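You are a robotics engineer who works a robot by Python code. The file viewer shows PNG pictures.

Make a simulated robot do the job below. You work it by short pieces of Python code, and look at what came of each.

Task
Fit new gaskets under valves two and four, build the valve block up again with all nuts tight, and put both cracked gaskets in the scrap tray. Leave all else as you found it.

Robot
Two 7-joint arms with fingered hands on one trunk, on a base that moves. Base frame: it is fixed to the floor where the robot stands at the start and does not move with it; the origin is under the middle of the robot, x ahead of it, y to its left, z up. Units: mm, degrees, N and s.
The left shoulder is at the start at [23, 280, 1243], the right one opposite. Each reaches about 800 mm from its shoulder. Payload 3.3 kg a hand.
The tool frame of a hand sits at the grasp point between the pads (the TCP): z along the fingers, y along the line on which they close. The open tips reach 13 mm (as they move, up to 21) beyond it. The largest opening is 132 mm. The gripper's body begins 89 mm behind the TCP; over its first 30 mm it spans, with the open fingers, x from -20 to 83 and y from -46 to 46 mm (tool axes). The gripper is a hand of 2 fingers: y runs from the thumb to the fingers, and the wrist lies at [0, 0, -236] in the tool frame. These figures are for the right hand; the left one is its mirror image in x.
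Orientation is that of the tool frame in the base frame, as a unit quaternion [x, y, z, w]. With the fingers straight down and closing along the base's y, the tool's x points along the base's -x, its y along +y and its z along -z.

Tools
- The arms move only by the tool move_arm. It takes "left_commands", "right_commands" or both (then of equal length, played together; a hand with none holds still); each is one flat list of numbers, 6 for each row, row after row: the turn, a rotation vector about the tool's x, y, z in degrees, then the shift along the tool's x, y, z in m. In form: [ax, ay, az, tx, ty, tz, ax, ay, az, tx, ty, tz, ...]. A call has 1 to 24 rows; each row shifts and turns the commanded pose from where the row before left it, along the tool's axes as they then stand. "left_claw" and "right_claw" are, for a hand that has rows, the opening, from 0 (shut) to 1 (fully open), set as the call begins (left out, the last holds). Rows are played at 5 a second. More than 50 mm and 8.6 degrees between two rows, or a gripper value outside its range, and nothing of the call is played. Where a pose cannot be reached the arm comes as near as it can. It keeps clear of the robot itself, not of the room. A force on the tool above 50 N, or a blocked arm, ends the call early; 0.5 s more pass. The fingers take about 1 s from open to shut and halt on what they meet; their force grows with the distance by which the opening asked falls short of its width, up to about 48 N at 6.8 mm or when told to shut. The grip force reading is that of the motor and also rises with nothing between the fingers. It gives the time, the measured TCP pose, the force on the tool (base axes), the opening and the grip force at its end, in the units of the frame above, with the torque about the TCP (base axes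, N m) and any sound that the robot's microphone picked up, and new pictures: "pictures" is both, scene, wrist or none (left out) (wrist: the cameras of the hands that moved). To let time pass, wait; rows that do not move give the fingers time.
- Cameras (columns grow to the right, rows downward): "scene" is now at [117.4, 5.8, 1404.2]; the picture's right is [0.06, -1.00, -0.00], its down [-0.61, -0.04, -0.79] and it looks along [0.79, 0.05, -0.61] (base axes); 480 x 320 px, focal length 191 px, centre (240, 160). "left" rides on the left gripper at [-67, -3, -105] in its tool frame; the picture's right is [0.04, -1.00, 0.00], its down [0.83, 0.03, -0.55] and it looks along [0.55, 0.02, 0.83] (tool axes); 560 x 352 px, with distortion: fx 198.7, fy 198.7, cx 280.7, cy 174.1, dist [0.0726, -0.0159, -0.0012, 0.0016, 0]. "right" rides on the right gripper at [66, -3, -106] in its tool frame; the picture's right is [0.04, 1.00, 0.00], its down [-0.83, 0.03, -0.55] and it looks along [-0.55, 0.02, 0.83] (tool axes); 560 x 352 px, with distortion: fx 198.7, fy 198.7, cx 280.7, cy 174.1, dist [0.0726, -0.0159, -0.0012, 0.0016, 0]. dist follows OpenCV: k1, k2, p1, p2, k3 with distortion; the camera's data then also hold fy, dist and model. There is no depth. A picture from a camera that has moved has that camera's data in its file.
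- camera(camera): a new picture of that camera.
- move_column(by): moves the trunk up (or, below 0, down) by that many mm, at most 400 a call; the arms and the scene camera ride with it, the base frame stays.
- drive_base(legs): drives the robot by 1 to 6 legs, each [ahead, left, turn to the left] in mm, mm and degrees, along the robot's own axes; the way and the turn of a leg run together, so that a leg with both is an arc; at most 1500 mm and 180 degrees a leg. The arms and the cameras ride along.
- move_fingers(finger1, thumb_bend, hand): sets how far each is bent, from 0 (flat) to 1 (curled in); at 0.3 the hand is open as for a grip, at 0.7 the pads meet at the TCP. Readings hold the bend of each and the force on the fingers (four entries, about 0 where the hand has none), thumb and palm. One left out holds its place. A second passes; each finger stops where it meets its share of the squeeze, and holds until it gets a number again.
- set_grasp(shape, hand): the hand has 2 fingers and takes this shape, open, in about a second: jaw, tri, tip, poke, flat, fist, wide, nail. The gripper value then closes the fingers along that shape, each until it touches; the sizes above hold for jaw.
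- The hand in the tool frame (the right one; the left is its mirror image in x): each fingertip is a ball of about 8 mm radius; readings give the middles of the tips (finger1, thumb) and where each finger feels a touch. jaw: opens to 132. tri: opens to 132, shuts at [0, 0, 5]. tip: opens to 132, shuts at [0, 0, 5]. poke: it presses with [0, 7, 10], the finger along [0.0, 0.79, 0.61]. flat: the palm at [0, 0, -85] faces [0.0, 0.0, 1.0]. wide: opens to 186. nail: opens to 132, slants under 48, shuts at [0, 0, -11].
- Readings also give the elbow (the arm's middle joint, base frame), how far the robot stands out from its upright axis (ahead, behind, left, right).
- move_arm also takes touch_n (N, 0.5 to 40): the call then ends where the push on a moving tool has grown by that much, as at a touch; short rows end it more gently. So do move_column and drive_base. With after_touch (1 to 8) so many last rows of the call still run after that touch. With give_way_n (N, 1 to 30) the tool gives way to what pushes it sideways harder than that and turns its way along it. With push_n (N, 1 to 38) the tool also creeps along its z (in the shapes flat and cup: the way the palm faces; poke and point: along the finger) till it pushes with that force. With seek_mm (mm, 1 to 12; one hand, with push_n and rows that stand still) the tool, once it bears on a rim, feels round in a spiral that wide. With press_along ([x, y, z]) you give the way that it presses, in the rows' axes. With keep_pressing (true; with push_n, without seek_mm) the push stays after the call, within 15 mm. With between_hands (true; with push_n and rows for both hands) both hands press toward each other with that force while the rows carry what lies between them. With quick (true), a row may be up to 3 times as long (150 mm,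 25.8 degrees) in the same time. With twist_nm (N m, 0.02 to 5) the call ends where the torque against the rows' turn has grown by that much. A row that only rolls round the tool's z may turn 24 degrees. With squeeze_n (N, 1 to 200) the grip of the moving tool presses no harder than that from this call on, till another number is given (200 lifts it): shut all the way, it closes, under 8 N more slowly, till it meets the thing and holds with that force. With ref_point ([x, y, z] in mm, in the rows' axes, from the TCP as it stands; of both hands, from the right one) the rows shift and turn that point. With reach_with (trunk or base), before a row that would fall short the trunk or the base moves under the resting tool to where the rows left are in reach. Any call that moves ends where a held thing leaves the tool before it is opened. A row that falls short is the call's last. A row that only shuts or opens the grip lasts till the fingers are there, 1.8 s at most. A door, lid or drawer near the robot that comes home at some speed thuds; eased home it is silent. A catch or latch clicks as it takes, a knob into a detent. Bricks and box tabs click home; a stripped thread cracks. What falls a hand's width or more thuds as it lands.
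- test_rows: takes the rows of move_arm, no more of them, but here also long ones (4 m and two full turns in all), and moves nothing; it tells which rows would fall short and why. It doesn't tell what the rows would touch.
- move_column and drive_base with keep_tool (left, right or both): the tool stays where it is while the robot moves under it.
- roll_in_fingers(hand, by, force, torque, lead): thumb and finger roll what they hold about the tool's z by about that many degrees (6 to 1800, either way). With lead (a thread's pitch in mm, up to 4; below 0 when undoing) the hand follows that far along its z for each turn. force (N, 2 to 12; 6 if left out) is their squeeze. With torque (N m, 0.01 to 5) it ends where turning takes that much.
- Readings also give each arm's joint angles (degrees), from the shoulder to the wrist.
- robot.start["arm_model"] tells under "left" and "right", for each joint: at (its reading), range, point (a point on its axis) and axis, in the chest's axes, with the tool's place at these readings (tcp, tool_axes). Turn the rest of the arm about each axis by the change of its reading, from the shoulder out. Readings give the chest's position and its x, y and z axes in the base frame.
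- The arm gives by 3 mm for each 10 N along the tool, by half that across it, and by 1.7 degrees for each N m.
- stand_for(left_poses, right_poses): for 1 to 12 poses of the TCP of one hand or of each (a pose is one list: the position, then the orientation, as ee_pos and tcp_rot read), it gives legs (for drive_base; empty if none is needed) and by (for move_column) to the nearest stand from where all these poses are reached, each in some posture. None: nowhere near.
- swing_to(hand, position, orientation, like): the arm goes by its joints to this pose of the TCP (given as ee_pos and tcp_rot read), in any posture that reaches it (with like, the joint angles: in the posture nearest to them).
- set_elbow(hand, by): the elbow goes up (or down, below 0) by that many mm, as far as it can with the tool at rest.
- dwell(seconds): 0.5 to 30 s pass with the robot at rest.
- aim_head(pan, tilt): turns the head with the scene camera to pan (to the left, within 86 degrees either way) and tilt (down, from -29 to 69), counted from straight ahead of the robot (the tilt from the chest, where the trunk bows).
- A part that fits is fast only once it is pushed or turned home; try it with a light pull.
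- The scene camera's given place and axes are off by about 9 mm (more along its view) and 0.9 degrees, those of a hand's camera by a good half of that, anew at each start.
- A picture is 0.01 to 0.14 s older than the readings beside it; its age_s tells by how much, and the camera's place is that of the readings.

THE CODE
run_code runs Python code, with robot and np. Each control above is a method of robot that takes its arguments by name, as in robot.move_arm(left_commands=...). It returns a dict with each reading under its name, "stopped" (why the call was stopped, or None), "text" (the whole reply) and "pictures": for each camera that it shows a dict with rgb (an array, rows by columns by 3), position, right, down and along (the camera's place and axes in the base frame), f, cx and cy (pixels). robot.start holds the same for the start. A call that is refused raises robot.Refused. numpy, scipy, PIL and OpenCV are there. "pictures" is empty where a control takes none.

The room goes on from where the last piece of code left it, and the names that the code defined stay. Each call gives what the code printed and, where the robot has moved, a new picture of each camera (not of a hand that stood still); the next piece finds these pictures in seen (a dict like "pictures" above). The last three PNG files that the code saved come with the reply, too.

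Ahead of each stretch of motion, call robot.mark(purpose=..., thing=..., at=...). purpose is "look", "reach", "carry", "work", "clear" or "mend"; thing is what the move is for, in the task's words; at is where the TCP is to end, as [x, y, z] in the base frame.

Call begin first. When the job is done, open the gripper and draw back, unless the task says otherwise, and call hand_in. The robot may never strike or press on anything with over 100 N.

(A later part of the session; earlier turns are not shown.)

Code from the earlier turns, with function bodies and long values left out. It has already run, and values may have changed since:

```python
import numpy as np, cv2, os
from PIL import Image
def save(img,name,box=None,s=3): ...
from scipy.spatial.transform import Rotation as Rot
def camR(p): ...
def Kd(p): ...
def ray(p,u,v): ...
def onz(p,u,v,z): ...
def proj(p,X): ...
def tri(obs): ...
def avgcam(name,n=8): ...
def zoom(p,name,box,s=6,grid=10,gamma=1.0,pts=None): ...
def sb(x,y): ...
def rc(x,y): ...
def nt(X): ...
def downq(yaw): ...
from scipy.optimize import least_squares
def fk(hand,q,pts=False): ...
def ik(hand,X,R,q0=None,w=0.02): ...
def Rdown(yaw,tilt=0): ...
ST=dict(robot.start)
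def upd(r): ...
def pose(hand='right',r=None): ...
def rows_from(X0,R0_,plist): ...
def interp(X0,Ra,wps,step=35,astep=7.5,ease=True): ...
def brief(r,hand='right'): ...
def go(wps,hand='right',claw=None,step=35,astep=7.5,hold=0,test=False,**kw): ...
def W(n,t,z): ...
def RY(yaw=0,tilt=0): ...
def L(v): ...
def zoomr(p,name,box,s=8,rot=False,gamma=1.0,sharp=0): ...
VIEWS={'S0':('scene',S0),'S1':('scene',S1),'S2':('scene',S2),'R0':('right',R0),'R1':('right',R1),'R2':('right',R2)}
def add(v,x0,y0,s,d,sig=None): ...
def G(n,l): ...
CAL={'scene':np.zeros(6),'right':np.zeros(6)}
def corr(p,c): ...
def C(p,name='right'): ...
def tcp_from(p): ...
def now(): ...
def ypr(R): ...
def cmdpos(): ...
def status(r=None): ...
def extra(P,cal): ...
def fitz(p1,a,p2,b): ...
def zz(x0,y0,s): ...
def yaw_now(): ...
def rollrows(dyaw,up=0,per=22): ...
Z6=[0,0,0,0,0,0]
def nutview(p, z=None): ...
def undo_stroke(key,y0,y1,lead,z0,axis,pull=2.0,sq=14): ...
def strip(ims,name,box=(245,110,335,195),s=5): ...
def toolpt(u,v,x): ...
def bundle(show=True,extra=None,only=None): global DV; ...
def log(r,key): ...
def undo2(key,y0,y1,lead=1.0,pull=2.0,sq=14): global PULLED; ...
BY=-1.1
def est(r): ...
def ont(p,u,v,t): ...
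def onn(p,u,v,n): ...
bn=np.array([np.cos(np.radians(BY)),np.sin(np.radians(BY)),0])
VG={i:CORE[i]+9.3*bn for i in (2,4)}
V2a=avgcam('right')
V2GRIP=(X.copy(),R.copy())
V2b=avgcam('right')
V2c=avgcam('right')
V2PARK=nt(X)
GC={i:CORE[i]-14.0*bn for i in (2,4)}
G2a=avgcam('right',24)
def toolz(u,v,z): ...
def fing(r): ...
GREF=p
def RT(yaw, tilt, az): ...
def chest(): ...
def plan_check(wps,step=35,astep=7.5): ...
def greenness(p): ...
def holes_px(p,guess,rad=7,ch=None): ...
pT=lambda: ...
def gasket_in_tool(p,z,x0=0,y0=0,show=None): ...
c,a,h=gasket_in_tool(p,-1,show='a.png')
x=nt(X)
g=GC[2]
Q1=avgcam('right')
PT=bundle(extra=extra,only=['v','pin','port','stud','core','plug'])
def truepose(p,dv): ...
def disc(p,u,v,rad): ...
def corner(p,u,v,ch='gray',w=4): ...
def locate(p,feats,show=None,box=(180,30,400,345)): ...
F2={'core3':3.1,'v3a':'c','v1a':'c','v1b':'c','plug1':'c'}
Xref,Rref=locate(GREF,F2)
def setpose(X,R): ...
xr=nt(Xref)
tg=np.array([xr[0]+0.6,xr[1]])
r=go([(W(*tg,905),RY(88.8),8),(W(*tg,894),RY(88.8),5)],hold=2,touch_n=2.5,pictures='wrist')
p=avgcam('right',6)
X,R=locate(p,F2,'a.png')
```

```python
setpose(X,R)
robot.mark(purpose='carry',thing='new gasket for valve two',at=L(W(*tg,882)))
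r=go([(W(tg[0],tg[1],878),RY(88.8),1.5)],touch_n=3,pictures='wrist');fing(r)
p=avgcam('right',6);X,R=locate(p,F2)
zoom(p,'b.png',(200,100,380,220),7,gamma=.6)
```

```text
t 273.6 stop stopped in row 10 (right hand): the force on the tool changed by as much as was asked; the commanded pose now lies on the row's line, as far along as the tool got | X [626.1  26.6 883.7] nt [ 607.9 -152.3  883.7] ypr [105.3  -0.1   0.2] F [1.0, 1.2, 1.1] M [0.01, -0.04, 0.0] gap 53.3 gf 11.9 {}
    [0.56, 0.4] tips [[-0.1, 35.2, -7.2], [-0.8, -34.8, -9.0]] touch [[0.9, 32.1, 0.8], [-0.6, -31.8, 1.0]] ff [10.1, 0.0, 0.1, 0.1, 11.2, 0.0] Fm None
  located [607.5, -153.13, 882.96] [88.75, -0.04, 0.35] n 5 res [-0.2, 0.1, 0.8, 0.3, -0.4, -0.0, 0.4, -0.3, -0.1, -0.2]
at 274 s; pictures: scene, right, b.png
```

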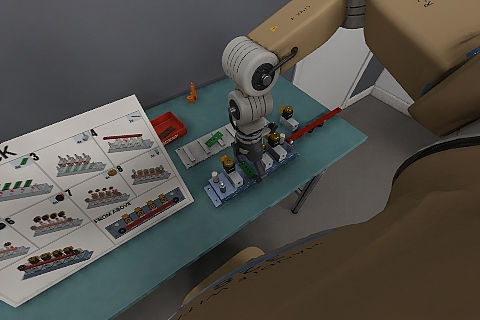

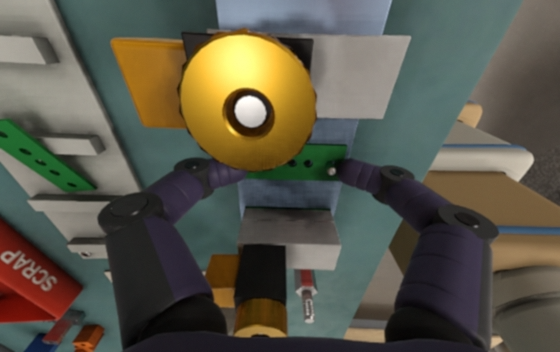

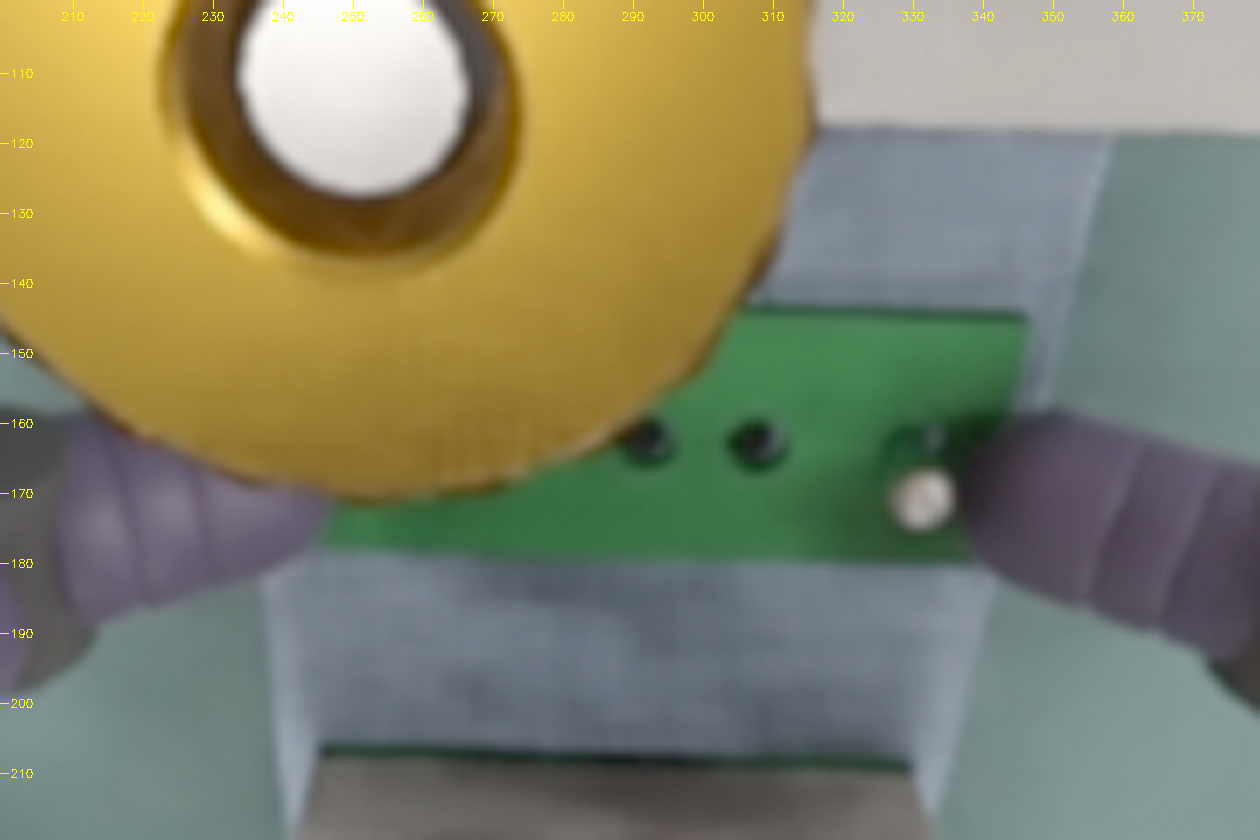

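```python
robot.mark(purpose='clear',thing='new gasket of valve two',at=L(W(*tg,950)))
r=upd(robot.move_arm(right_commands=[0,0,0,0,0,-.0015]+Z6*2,right_claw=59/132));brief(r);fing(r)
est(r)
r=go([(W(*tg,895),RY(88.8),6),(W(*tg,947),RY(88.8),20)],pictures='wrist')
G2n=avgcam('right');zoom(G2n,'a.png',(220,80,370,200),8,gamma=.6)
locate(G2n,F2)
```

```text
t 274.4 stop None | X [627.3  25.5 885.2] nt [ 608.7 -153.7  885.2] ypr [105.3  -0.2   0.3] F [0.7, -0.3, 1.8] M [-0.02, 0.02, 0.0] gap 56.4 gf 0.1 {}
    [0.54, 0.4] tips [[-0.1, 36.7, -3.8], [-0.1, -37.3, -4.8]] touch [[1.8, 35.8, 5.2], [0.5, -34.5, 5.4]] ff [2.0, 0.0, 0.1, 0.0, 0.6, 0.1] Fm [-0.36, 0.66, 0.94]
t 275.7 stop None | X [625.3  27.8 945.2] nt [ 607.4 -150.9  945.2] ypr [105.3   0.2  -0.1] F [-0.1, -0.6, -0.3] M [0.03, -0.01, -0.02] gap 58.6 gf 0.0 {}
  located [606.65, -151.92, 945.94] [88.73, 0.1, -0.11] n 5 res [-0.6, -0.1, 0.3, 0.4, -0.4, -0.4, 0.2, 0.6, 0.7, -0.1]
at 276 s; pictures: scene, right, a.png
```

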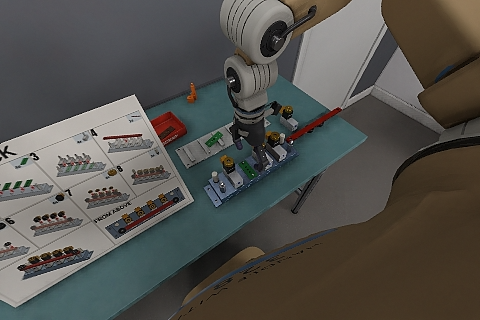

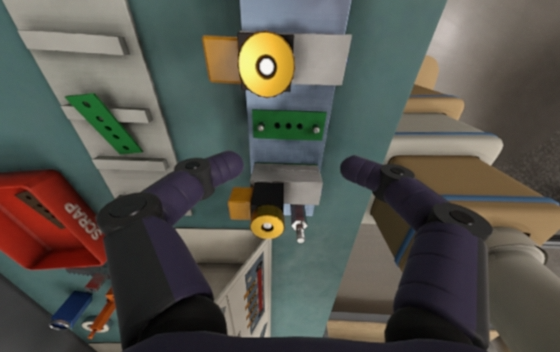

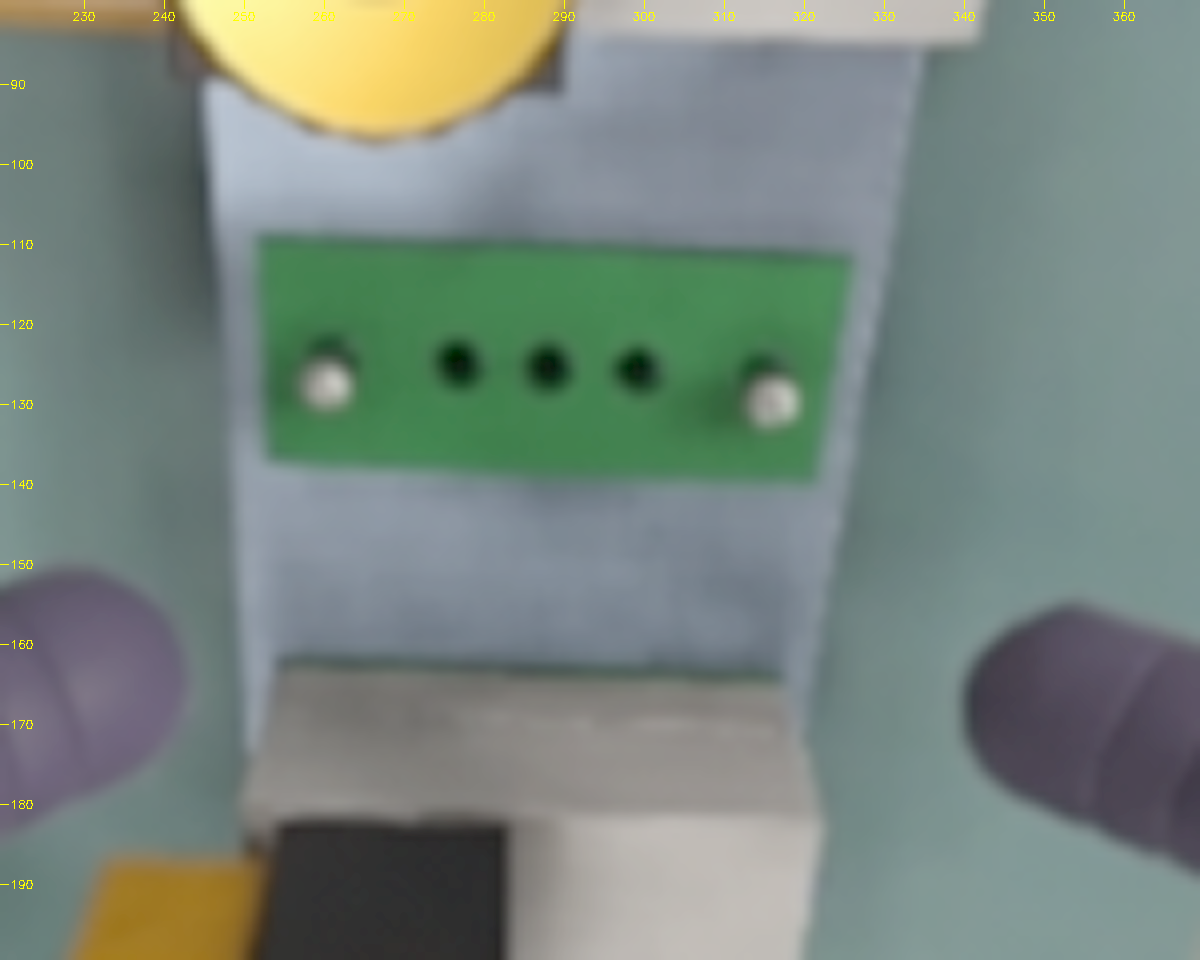

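```python
v=V2PARK
robot.mark(purpose='reach',thing='valve two',at=L(W(v[0],v[1],898)))
r=upd(robot.set_grasp(shape='tip',hand='right'));est(r)
r=go([(W(615,-156,990),RY(90+BY),22),(W(695,-340,985),RY(90+BY)),(W(v[0],v[1]-1,950),RY(90+BY),30),(W(v[0],v[1]-.5,925),RY(90+BY),14)],step=42,hold=2,claw=60/132,pictures='both')
X,R=est(r);p=avgcam('right',4)
def core_tool(p,z,guess):
    u,v_=proj(pT(),[guess[0],guess[1],z])[0];u,v_=disc(p,u,v_,9);return toolz(u,v_,z),(u,v_)
cref,uvref=core_tool(V2a,-20.3,(0,9.3));print('ref',cref,uvref,core_tool(V2c,-20.3,(0,9.3)))
c,uv=core_tool(p,X[2]-(897.8+20.3),(0,9.3));print(c)
zoom(p,'a.png',(200,80,400,230),6,gamma=.6,pts=[uv])
```

```text
t 280.4 stop None | X [ 798.4 -181.1  923.4] nt [ 714.1 -400.4  923.4] ypr [105.2  -0.1  -0.1] F [-0.1, -0.2, -0.1] M [0.02, 0.03, -0.01] gap 60.1 gf 0.1 {}
ref [ -0.2   9.3 -20.3] (np.float64(309.6076109936575), np.float64(183.6754334038055)) (array([ -0.4,   9.6, -20.3]), (np.float64(309.987323943662), np.float64(183.96317907444669)))
[-0.6 11.8  5.8]
at 280 s; pictures: scene, right, a.png
```

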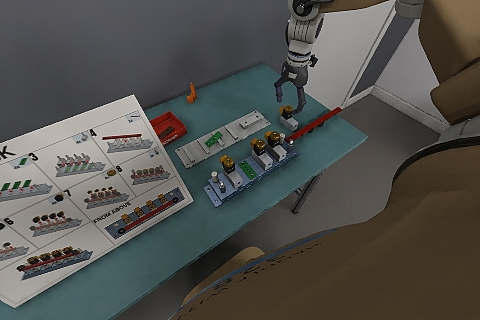

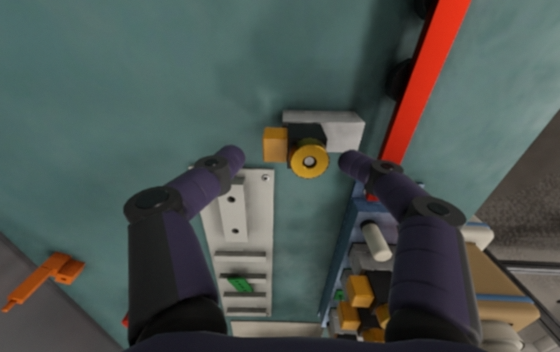

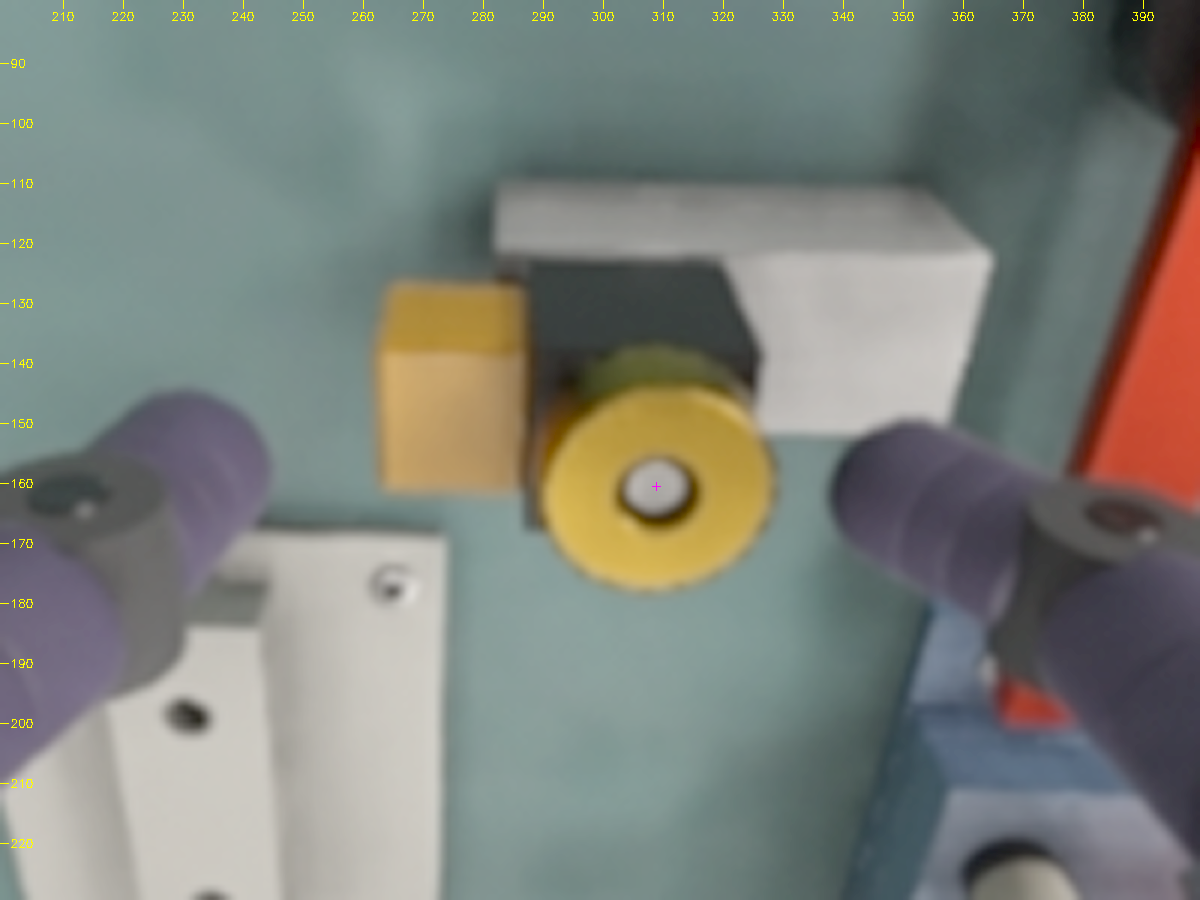

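```python
d=R@np.array([c[0]-cref[0],c[1]-9.5,0]);tgt=X+d;tgt[2]=897.8
r=go([(tgt+[0,0,12],RY(90+BY),14),(tgt,RY(90+BY),6)],hold=1,touch_n=4)
r=upd(robot.move_arm(right_commands=Z6,right_claw=0.0,squeeze_n=22));brief(r);fing(r)
X,R=est(r)
robot.mark(purpose='carry',thing='valve two',at=L(V2GRIP[0]))
r=go([(X+[0,0,20],R,8)],pictures='wrist')
V2e=avgcam('right')
VPTS={'core':(309.6,183.7),'bf':(374,134.8),'bb':(358.8,119.6),'br':(278.7,118),'plug':(255.4,181),'plugt':(257.3,141)}
def vfeat(p):
    o={'core':disc(p,*VPTS['core'],9)}
    for k in ('bf','bb','br','plug','plugt'): o[k]=corner(p,*VPTS[k],'red',3)
    return {k:np.array(v,float).round(1).tolist() for k,v in o.items()}
for k in (V2a,V2b,V2c,V2e): print(vfeat(k))
Image.fromarray(np.vstack([cv2.resize(k['rgb'][105:215,240:390],None,fx=6,fy=6,interpolation=cv2.INTER_CUBIC) for k in (V2a,V2e)])).save('a.png')
```

```text
t 281.9 stop None | X [ 795.4 -181.2  899. ] nt [ 711.2 -399.6  899. ] ypr [105.5   0.    0. ] F [-0.1, -0.4, 0.7] M [0.03, -0.01, -0.02] gap 60.1 gf 0.0 {}
t 283.6 stop None | X [ 795.2 -181.2  898.5] nt [ 711.  -399.6  898.5] ypr [105.5   0.    0. ] F [-0.8, 0.3, 0.2] M [-0.02, 0.02, 0.02] gap 39.3 gf 22.0 {}
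    [0.59, 0.58] tips [[-0.5, 26.6, 5.4], [-0.8, -26.9, 3.6]] touch [[0.1, 22.1, 5.5], [0.7, -22.3, 4.3]] ff [20.2, 0.1, 0.0, 0.1, 20.5, 0.1] Fm [0.09, -0.22, -0.08]
t 284.7 stop None | X [ 796.7 -180.2  919. ] nt [ 712.7 -399.1  919. ] ypr [105.4  -0.2  -0. ] F [-0.1, -0.2, -2.5] M [-0.01, -0.04, 0.01] gap 39.3 gf 21.5 {}
{'core': [309.6, 183.7], 'bf': [374.8, 135.8], 'bb': [358.8, 119.6], 'br': [278.7, 118.0], 'plug': [256.2, 181.5], 'plugt': [258.8, 140.3]}
{'core': [310.0, 183.5], 'bf': [374.5, 135.0], 'bb': [358.7, 120.3], 'br': [278.9, 118.5], 'plug': [256.7, 181.2], 'plugt': [259.0, 140.2]}
{'core': [310.0, 184.0], 'bf': [374.7, 135.3], 'bb': [361.7, 121.9], 'br': [278.8, 119.7], 'plug': [256.6, 182.8], 'plugt': [258.8, 140.5]}
{'core': [311.5, 183.4], 'bf': [375.7, 134.8], 'bb': [359.8, 119.9], 'br': [280.8, 118.3], 'plug': [255.4, 181.0], 'plugt': [260.3, 140.1]}
at 285 s; pictures: scene, right, a.png
```

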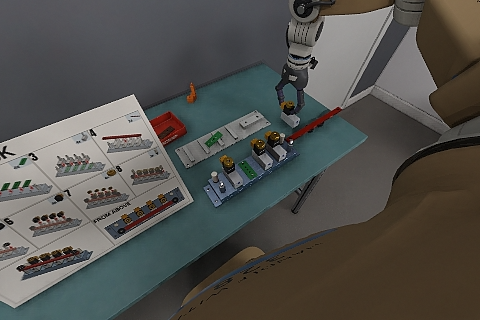

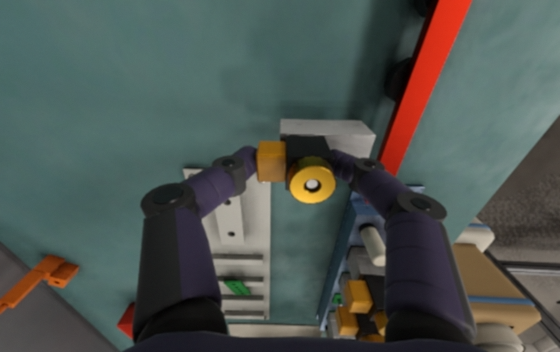

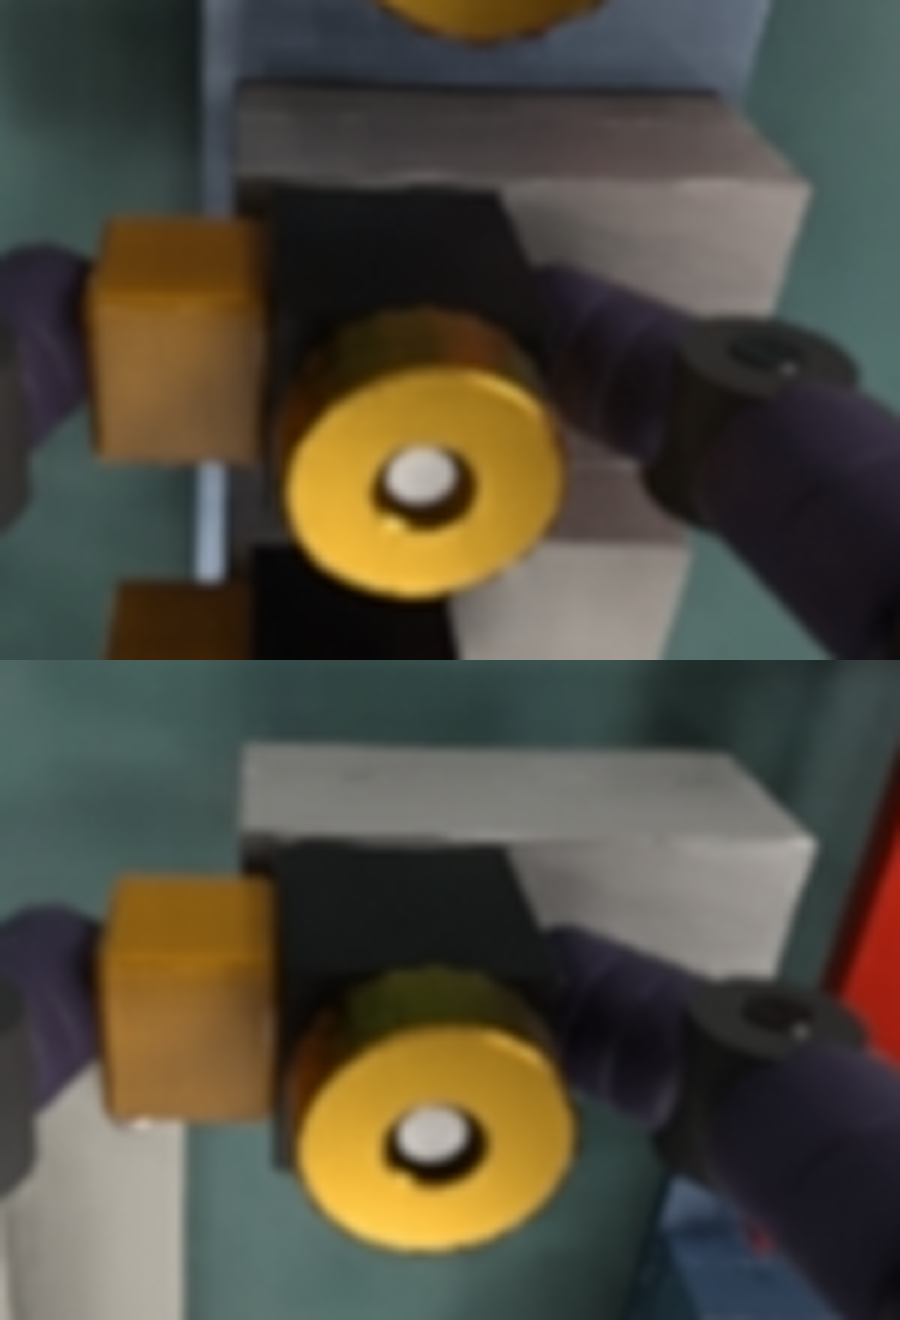

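```python
F2v={'core3':3.1,'v3a':'c','v3b':'c','v1b':'c','core1':3.0}
Xv,Rv=locate(V2a,F2v,'b.png');xv=nt(Xv)+[0.9,0,0];RV=Rv
est(r)
r=go([(W(712,-395,975),RY(89),28),(W(695,-325,1012),RY(88.8)),(W(xv[0]+6,xv[1]-4,1012),RV),(W(xv[0],xv[1],985),RV,16),(W(xv[0],xv[1],948),RV,14)],step=40,hold=2,pictures='both')
p=avgcam('right',6);X,R=locate(p,F2v,'a.png');print(xv,vfeat(p))
```

```text
located [630.61, -153.87, 931.22] [88.47, 0.07, -0.02] n 5 res [0.1, -0.1, 0.2, 0.2, -0.2, -0.0, -0.2, -0.1, -0.1, 0.1]
t 288.7 stop None | X [648.5  29.7 948.7] nt [ 630.2 -155.7  948.7] ypr [105.3   0.3   0.4] F [-0.2, -0.2, -2.4] M [0.01, -0.05, 0.02] gap 39.4 gf 22.0 {}
  located [629.47, -154.71, 948.95] [88.65, -0.05, 0.18] n 5 res [0.1, -0.0, 0.7, -0.0, -0.7, 0.0, 0.0, -0.1, -0.1, 0.1]
[ 631.5 -153.9  931.2] {'core': [311.5, 183.3], 'bf': [375.2, 134.8], 'bb': [359.1, 119.6], 'br': [277.9, 119.2], 'plug': [255.4, 181.0], 'plugt': [259.9, 140.7]}
at 289 s; pictures: scene, right, b.png, a.png
```

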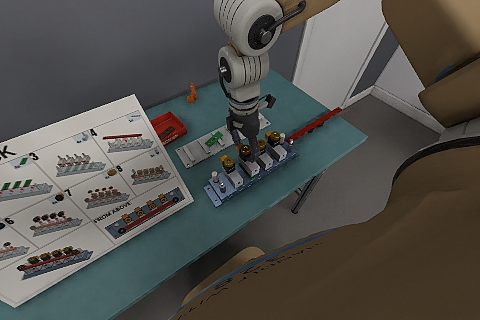

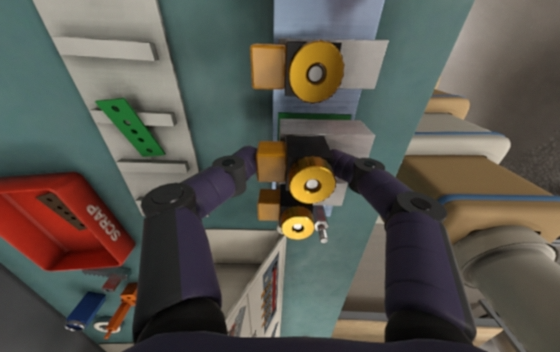

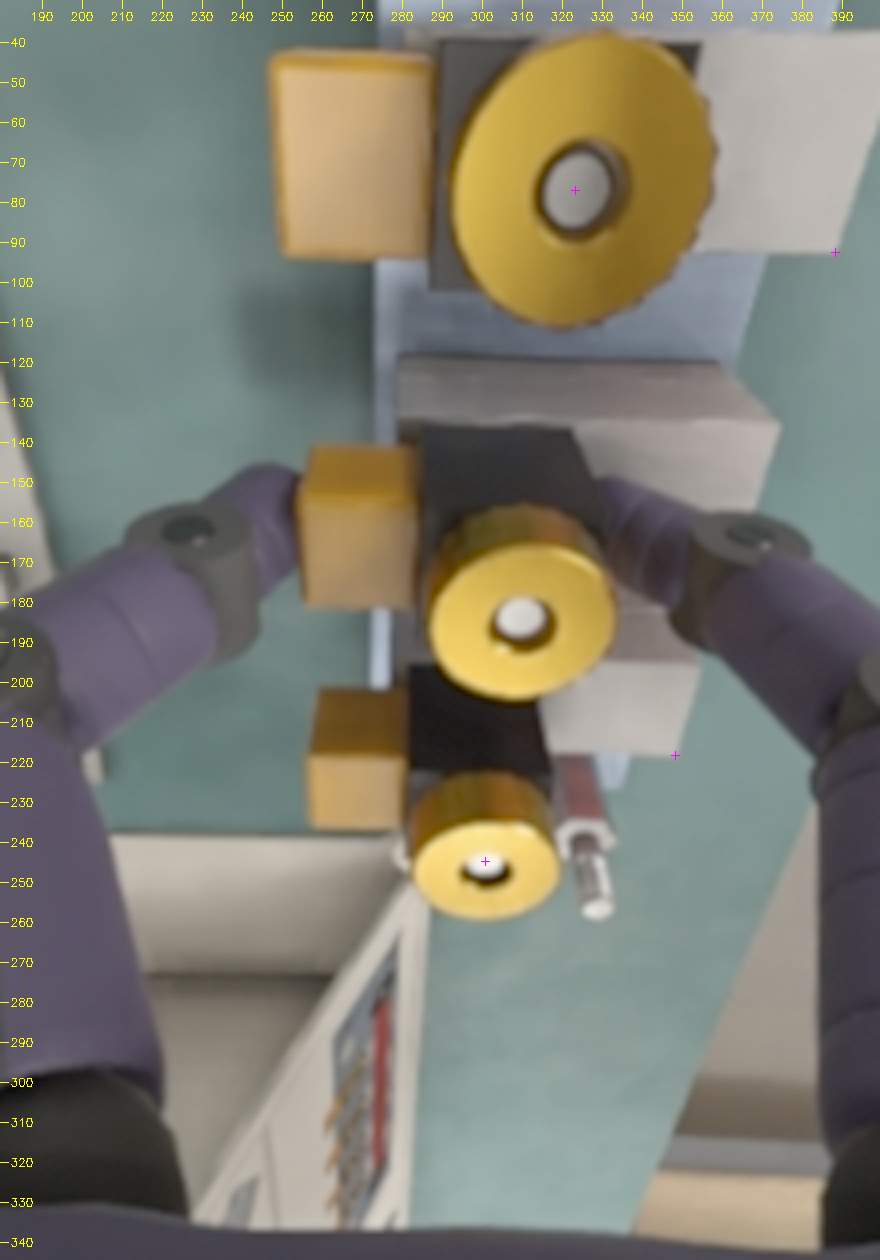

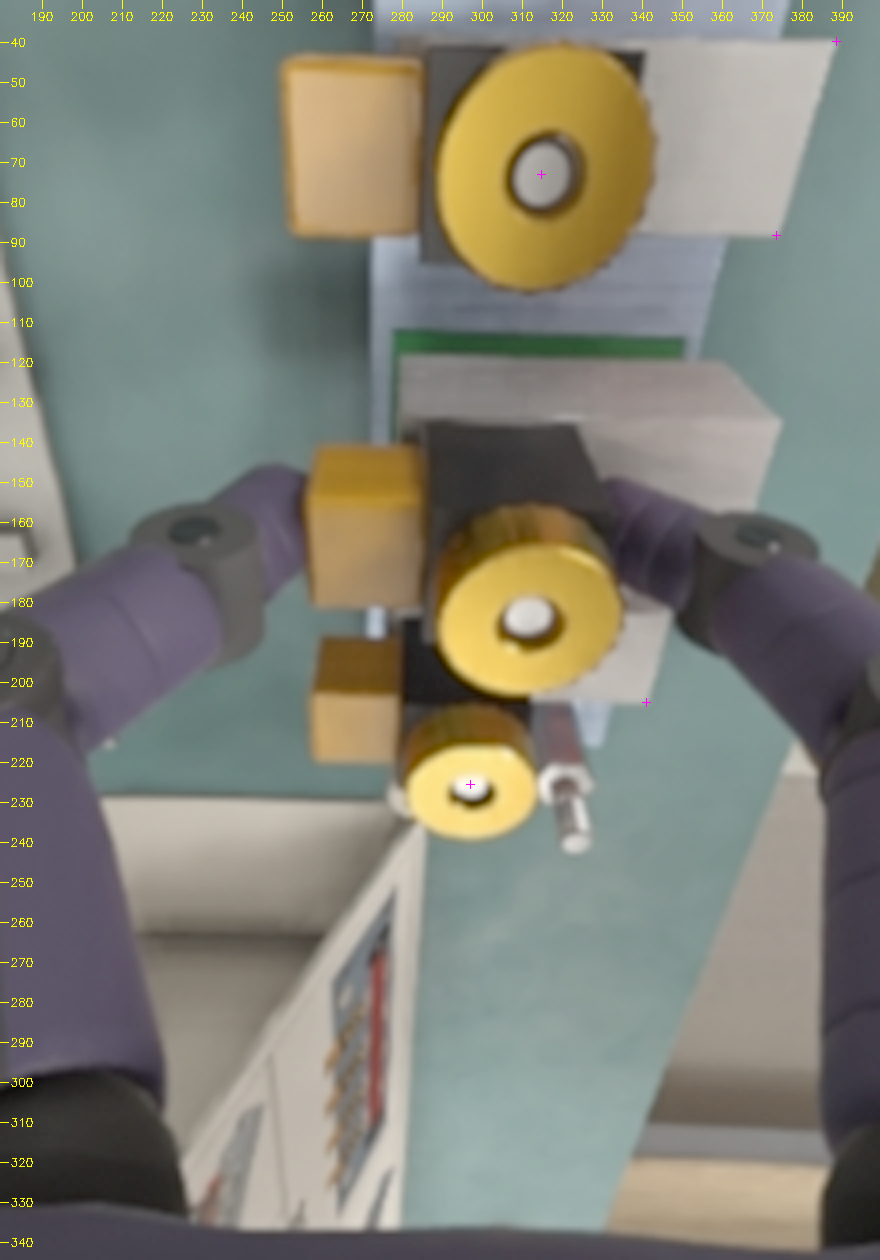

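```python
setpose(X,R);xv[0]-=0.2
r=go([(W(xv[0],xv[1],941),RV,4)],hold=2,touch_n=3)
p=avgcam('right',6);X,R=locate(p,F2v);setpose(X,R)
if np.linalg.norm(nt(X)[:2]-xv[:2])<1.3 and not r['stopped']:
    r=go([(W(xv[0],xv[1],939),RV,1.5),(W(xv[0],xv[1],927),RV,1.5)],touch_n=4,pictures='wrist');fing(r)
    p=avgcam('right',6);X,R=locate(p,F2v,'a.png');print(vfeat(p))
```

```text
t 289.9 stop None | X [649.   34.4 940.2] nt [ 632.  -151.3  940.2] ypr [105.3   0.3   0.4] F [0.3, 0.0, -2.1] M [0.01, -0.04, 0.02] gap 39.4 gf 21.9 {}
  located [631.62, -153.13, 941.11] [88.62, 0.01, 0.28] n 5 res [0.2, 0.1, 0.7, -0.1, -0.6, -0.1, -0.2, -0.1, -0.2, 0.2]
t 292.3 stop stopped in row 10 (right hand): the force on the tool changed by as much as was asked; the commanded pose now lies on the row's line, as far along as the tool got | X [648.6  32.3 930.5] nt [ 631.1 -153.2  930.5] ypr [104.7   0.5   0.1] F [1.0, -0.2, -0.6] M [0.03, 0.03, -0.01] gap 39.2 gf 21.9 {}
    [0.59, 0.58] tips [[-0.5, 26.6, 5.4], [-0.8, -26.9, 3.6]] touch [[0.6, 21.1, 5.1], [0.4, -23.0, 4.8]] ff [20.7, 0.1, 0.0, 0.0, 21.0, 0.0] Fm None
  located [631.41, -154.49, 932.12] [88.11, 0.29, -0.01] n 5 res [0.1, -0.1, 0.6, -0.1, -0.4, 0.1, -0.1, 0.0, -0.3, 0.2]
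{'core': [311.0, 183.3], 'bf': [375.5, 135.5], 'bb': [361.7, 121.9], 'br': [279.5, 118.8], 'plug': [258.0, 180.7], 'plugt': [257.3, 141.0]}
at 292 s; pictures: scene, right, a.png
```

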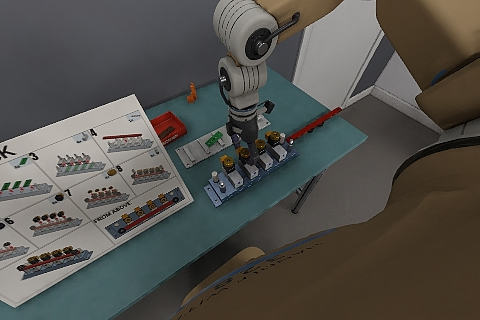

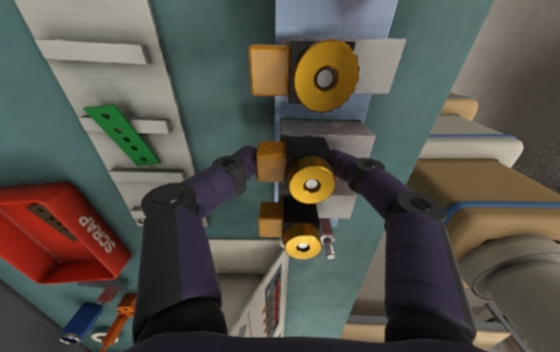

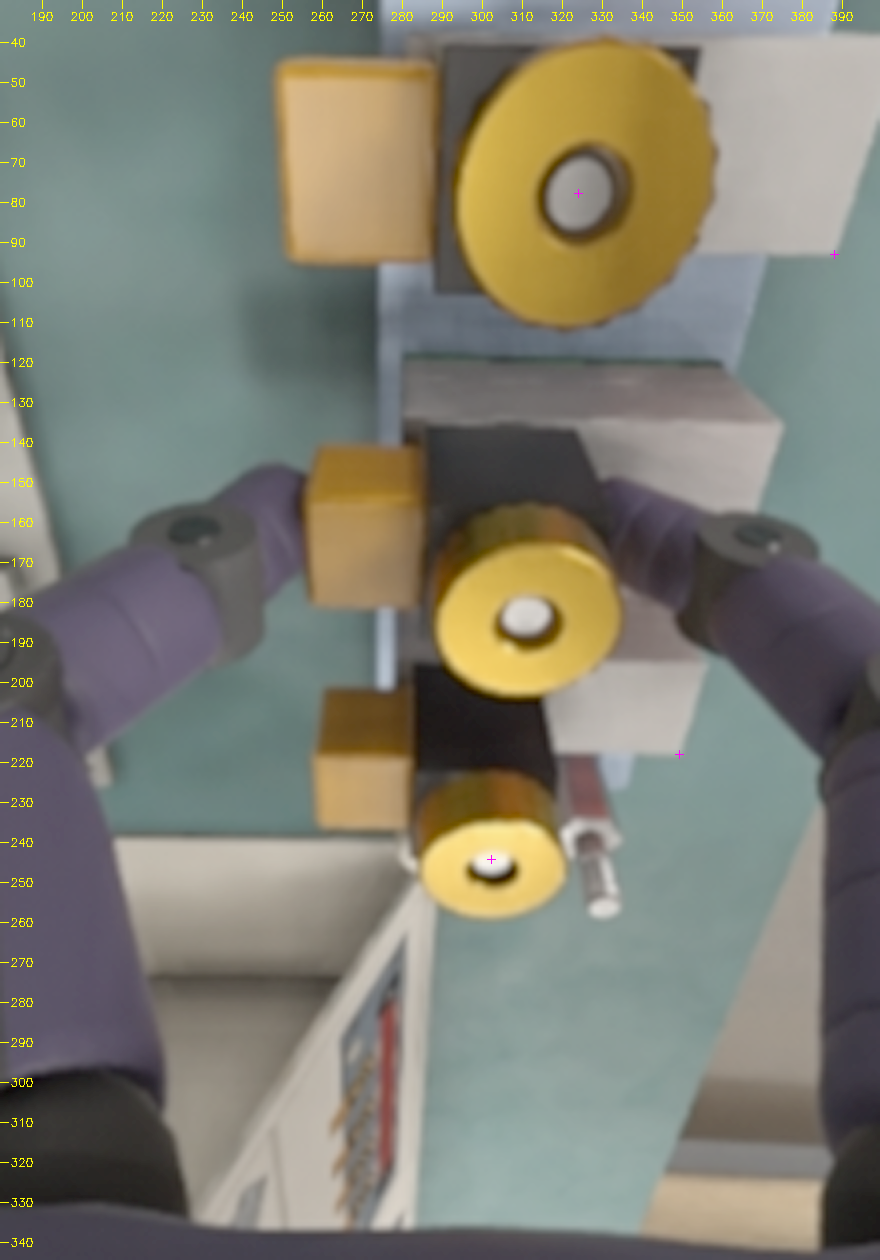

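```python
robot.mark(purpose='work',thing='valve two (press home)',at=L(W(xv[0],xv[1],931)))
r=upd(robot.move_arm(right_commands=Z6*4,push_n=6));brief(r)
p=avgcam('right',4);X,R=locate(p,F2v);print(vfeat(p))
robot.mark(purpose='clear',thing='valve two',at=L(W(xv[0],xv[1],975)))
r=upd(robot.move_arm(right_commands=[0,0,0,0,0,-.0015]+Z6,right_claw=60/132));brief(r)
est(r);g=VG[4]=nt(PT['core4'])+9.0*bn
robot.mark(purpose='reach',thing='valve four',at=L(W(g[0],g[1],931.5)))
r=go([(W(xv[0],xv[1],975),RY(88.8),22),(W(xv[0],xv[1]-20,985),RY(88.8)),(W(g[0],g[1]+15,985),RY(88.8)),(W(g[0],g[1],970),RY(88.8),20),(W(g[0],g[1],958),RY(88.8),12)],step=36,hold=2,pictures='both')
R8=avgcam('right');X,R=est(r)
zoom(R8,'a.png',(200,10,400,300),4,gamma=.6,pts=proj(C(R8),[PT[k] for k in ('core4','core3','core2','core1','silR','v3a','v3b','v1b')]))
```

```text
t 293.3 stop None | X [648.6  32.4 930.1] nt [ 631.1 -153.1  930.1] ypr [104.7   0.5   0.1] F [0.7, 0.1, 2.7] M [0.01, 0.02, -0.02] gap 39.2 gf 22.2 {}
  located [631.45, -154.42, 931.7] [88.14, 0.31, -0.07] n 5 res [0.1, -0.0, 0.5, 0.1, -0.4, -0.1, 0.0, -0.1, -0.3, 0.2]
{'core': [311.0, 183.7], 'bf': [375.7, 136.3], 'bb': [358.8, 119.6], 'br': [279.8, 118.6], 'plug': [257.9, 181.4], 'plugt': [259.7, 140.6]}
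t 294.2 stop None | X [650.5  32.4 929.6] nt [ 632.9 -153.7  929.6] ypr [104.7   0.5   0.1] F [0.5, -0.2, 0.5] M [0.02, 0.02, -0.01] gap 56.4 gf 0.1 {}
t 296.5 stop None | X [674.3 -70.2 958.1] nt [ 626.6 -258.8  958.1] ypr [105.1   0.2   0. ] F [0.7, 0.1, 0.3] M [0.01, 0.01, -0.01] gap 60.3 gf 0.1 {}
at 297 s; pictures: scene, right, a.png
```

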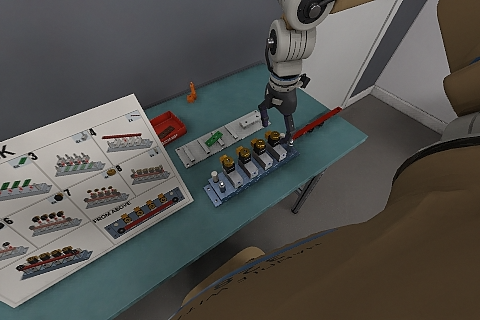

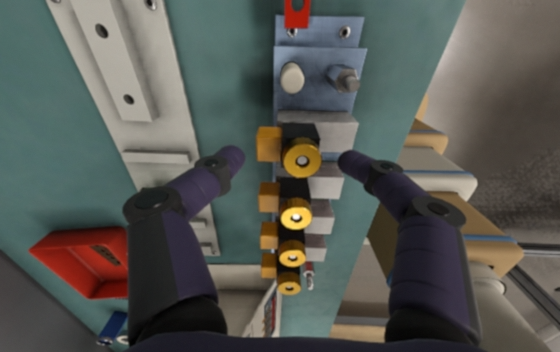

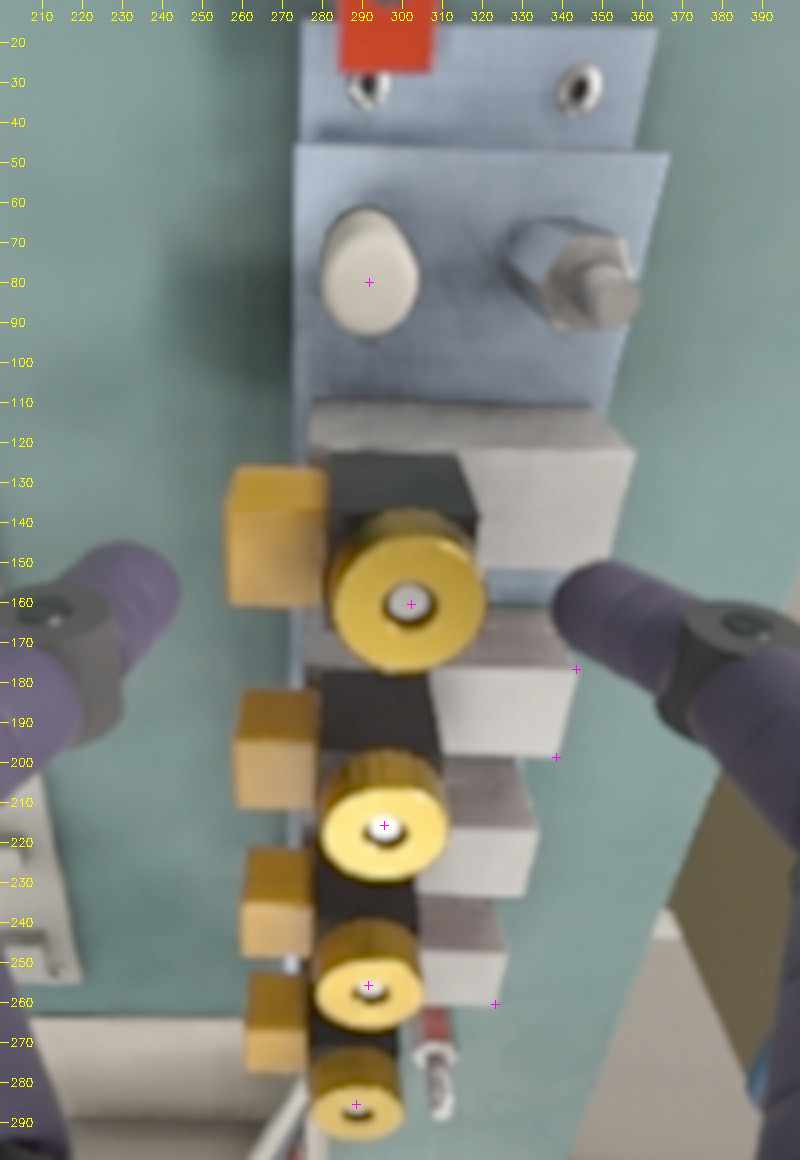

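```python
c,uv=core_tool(R8,X[2]-951.8,(0,7.5));print(c)
d=R@np.array([c[0]+0.2,c[1]-9.5,0]);tgt=X+d;tgt[2]=931.5;print(nt(tgt))
r=go([(tgt+[0,0,12],RY(88.8),14),(tgt,RY(88.8),6)],hold=1,touch_n=4)
if not r['stopped']:
    r=upd(robot.move_arm(right_commands=Z6,right_claw=0.0,squeeze_n=22));brief(r);fing(r)
    V4a=avgcam('right');print(vfeat(V4a));X,R=est(r);V4GRIP=(X.copy(),R.copy())
    robot.mark(purpose='carry',thing='valve four',at=L(W(712,-400,898)))
    r=go([(X+[0,0,15],R,3),(X+[0,0,40],R,12)],touch_n=10,hold=1,pictures='both');fing(r)
    V4b=avgcam('right');print(vfeat(V4b))
    zoom(V4a,'a.png',(200,0,420,340),4,gamma=.6);zoom(V4b,'b.png',(200,0,420,340),4,gamma=.6)
```

```text
[-0.8  7.3  6.6]
[ 629.1 -258.1  931.5]
t 298.0 stop None | X [677.7 -67.8 930.6] nt [ 630.5 -257.5  930.6] ypr [105.7   0.1   0.2] F [-1.0, -0.3, 0.1] M [0.02, 0.0, 0.0] gap 60.3 gf 0.0 {}
t 299.3 stop None | X [677.6 -67.8 930.5] nt [ 630.4 -257.5  930.5] ypr [105.7   0.1   0.2] F [0.0, -0.8, -0.5] M [0.02, 0.02, -0.03] gap 38.9 gf 22.1 {}
    [0.58, 0.58] tips [[-0.7, 27.4, 4.3], [-0.5, -26.6, 4.6]] touch [[0.3, 22.8, 5.1], [-0.2, -20.9, 4.4]] ff [15.9, 0.0, 0.1, 0.1, 16.0, 0.0] Fm [0.28, -0.09, 0.08]
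{'core': [312.1, 183.2], 'bf': [376.6, 135.5], 'bb': [358.8, 119.6], 'br': [278.7, 118.0], 'plug': [255.4, 181.0], 'plugt': [257.3, 141.0]}
t 302.0 stop None | X [678.1 -69.9 970.1] nt [ 630.3 -259.6  970.1] ypr [105.7   0.1   0.1] F [0.1, -0.3, -2.0] M [0.01, -0.02, 0.04] gap 39.4 gf 21.8 {}
    [0.58, 0.58] tips [[-0.2, 27.9, 5.6], [0.0, -25.3, 4.5]] touch [[-0.3, 23.3, 5.1], [-1.0, -21.2, 4.9]] ff [20.8, 0.0, 0.0, 0.0, 20.8, 0.0] Fm None
{'core': [313.0, 183.2], 'bf': [376.7, 136.2], 'bb': [358.8, 119.6], 'br': [278.7, 118.0], 'plug': [255.4, 181.0], 'plugt': [257.3, 141.0]}
at 302 s; pictures: scene, right, a.png, b.png
```

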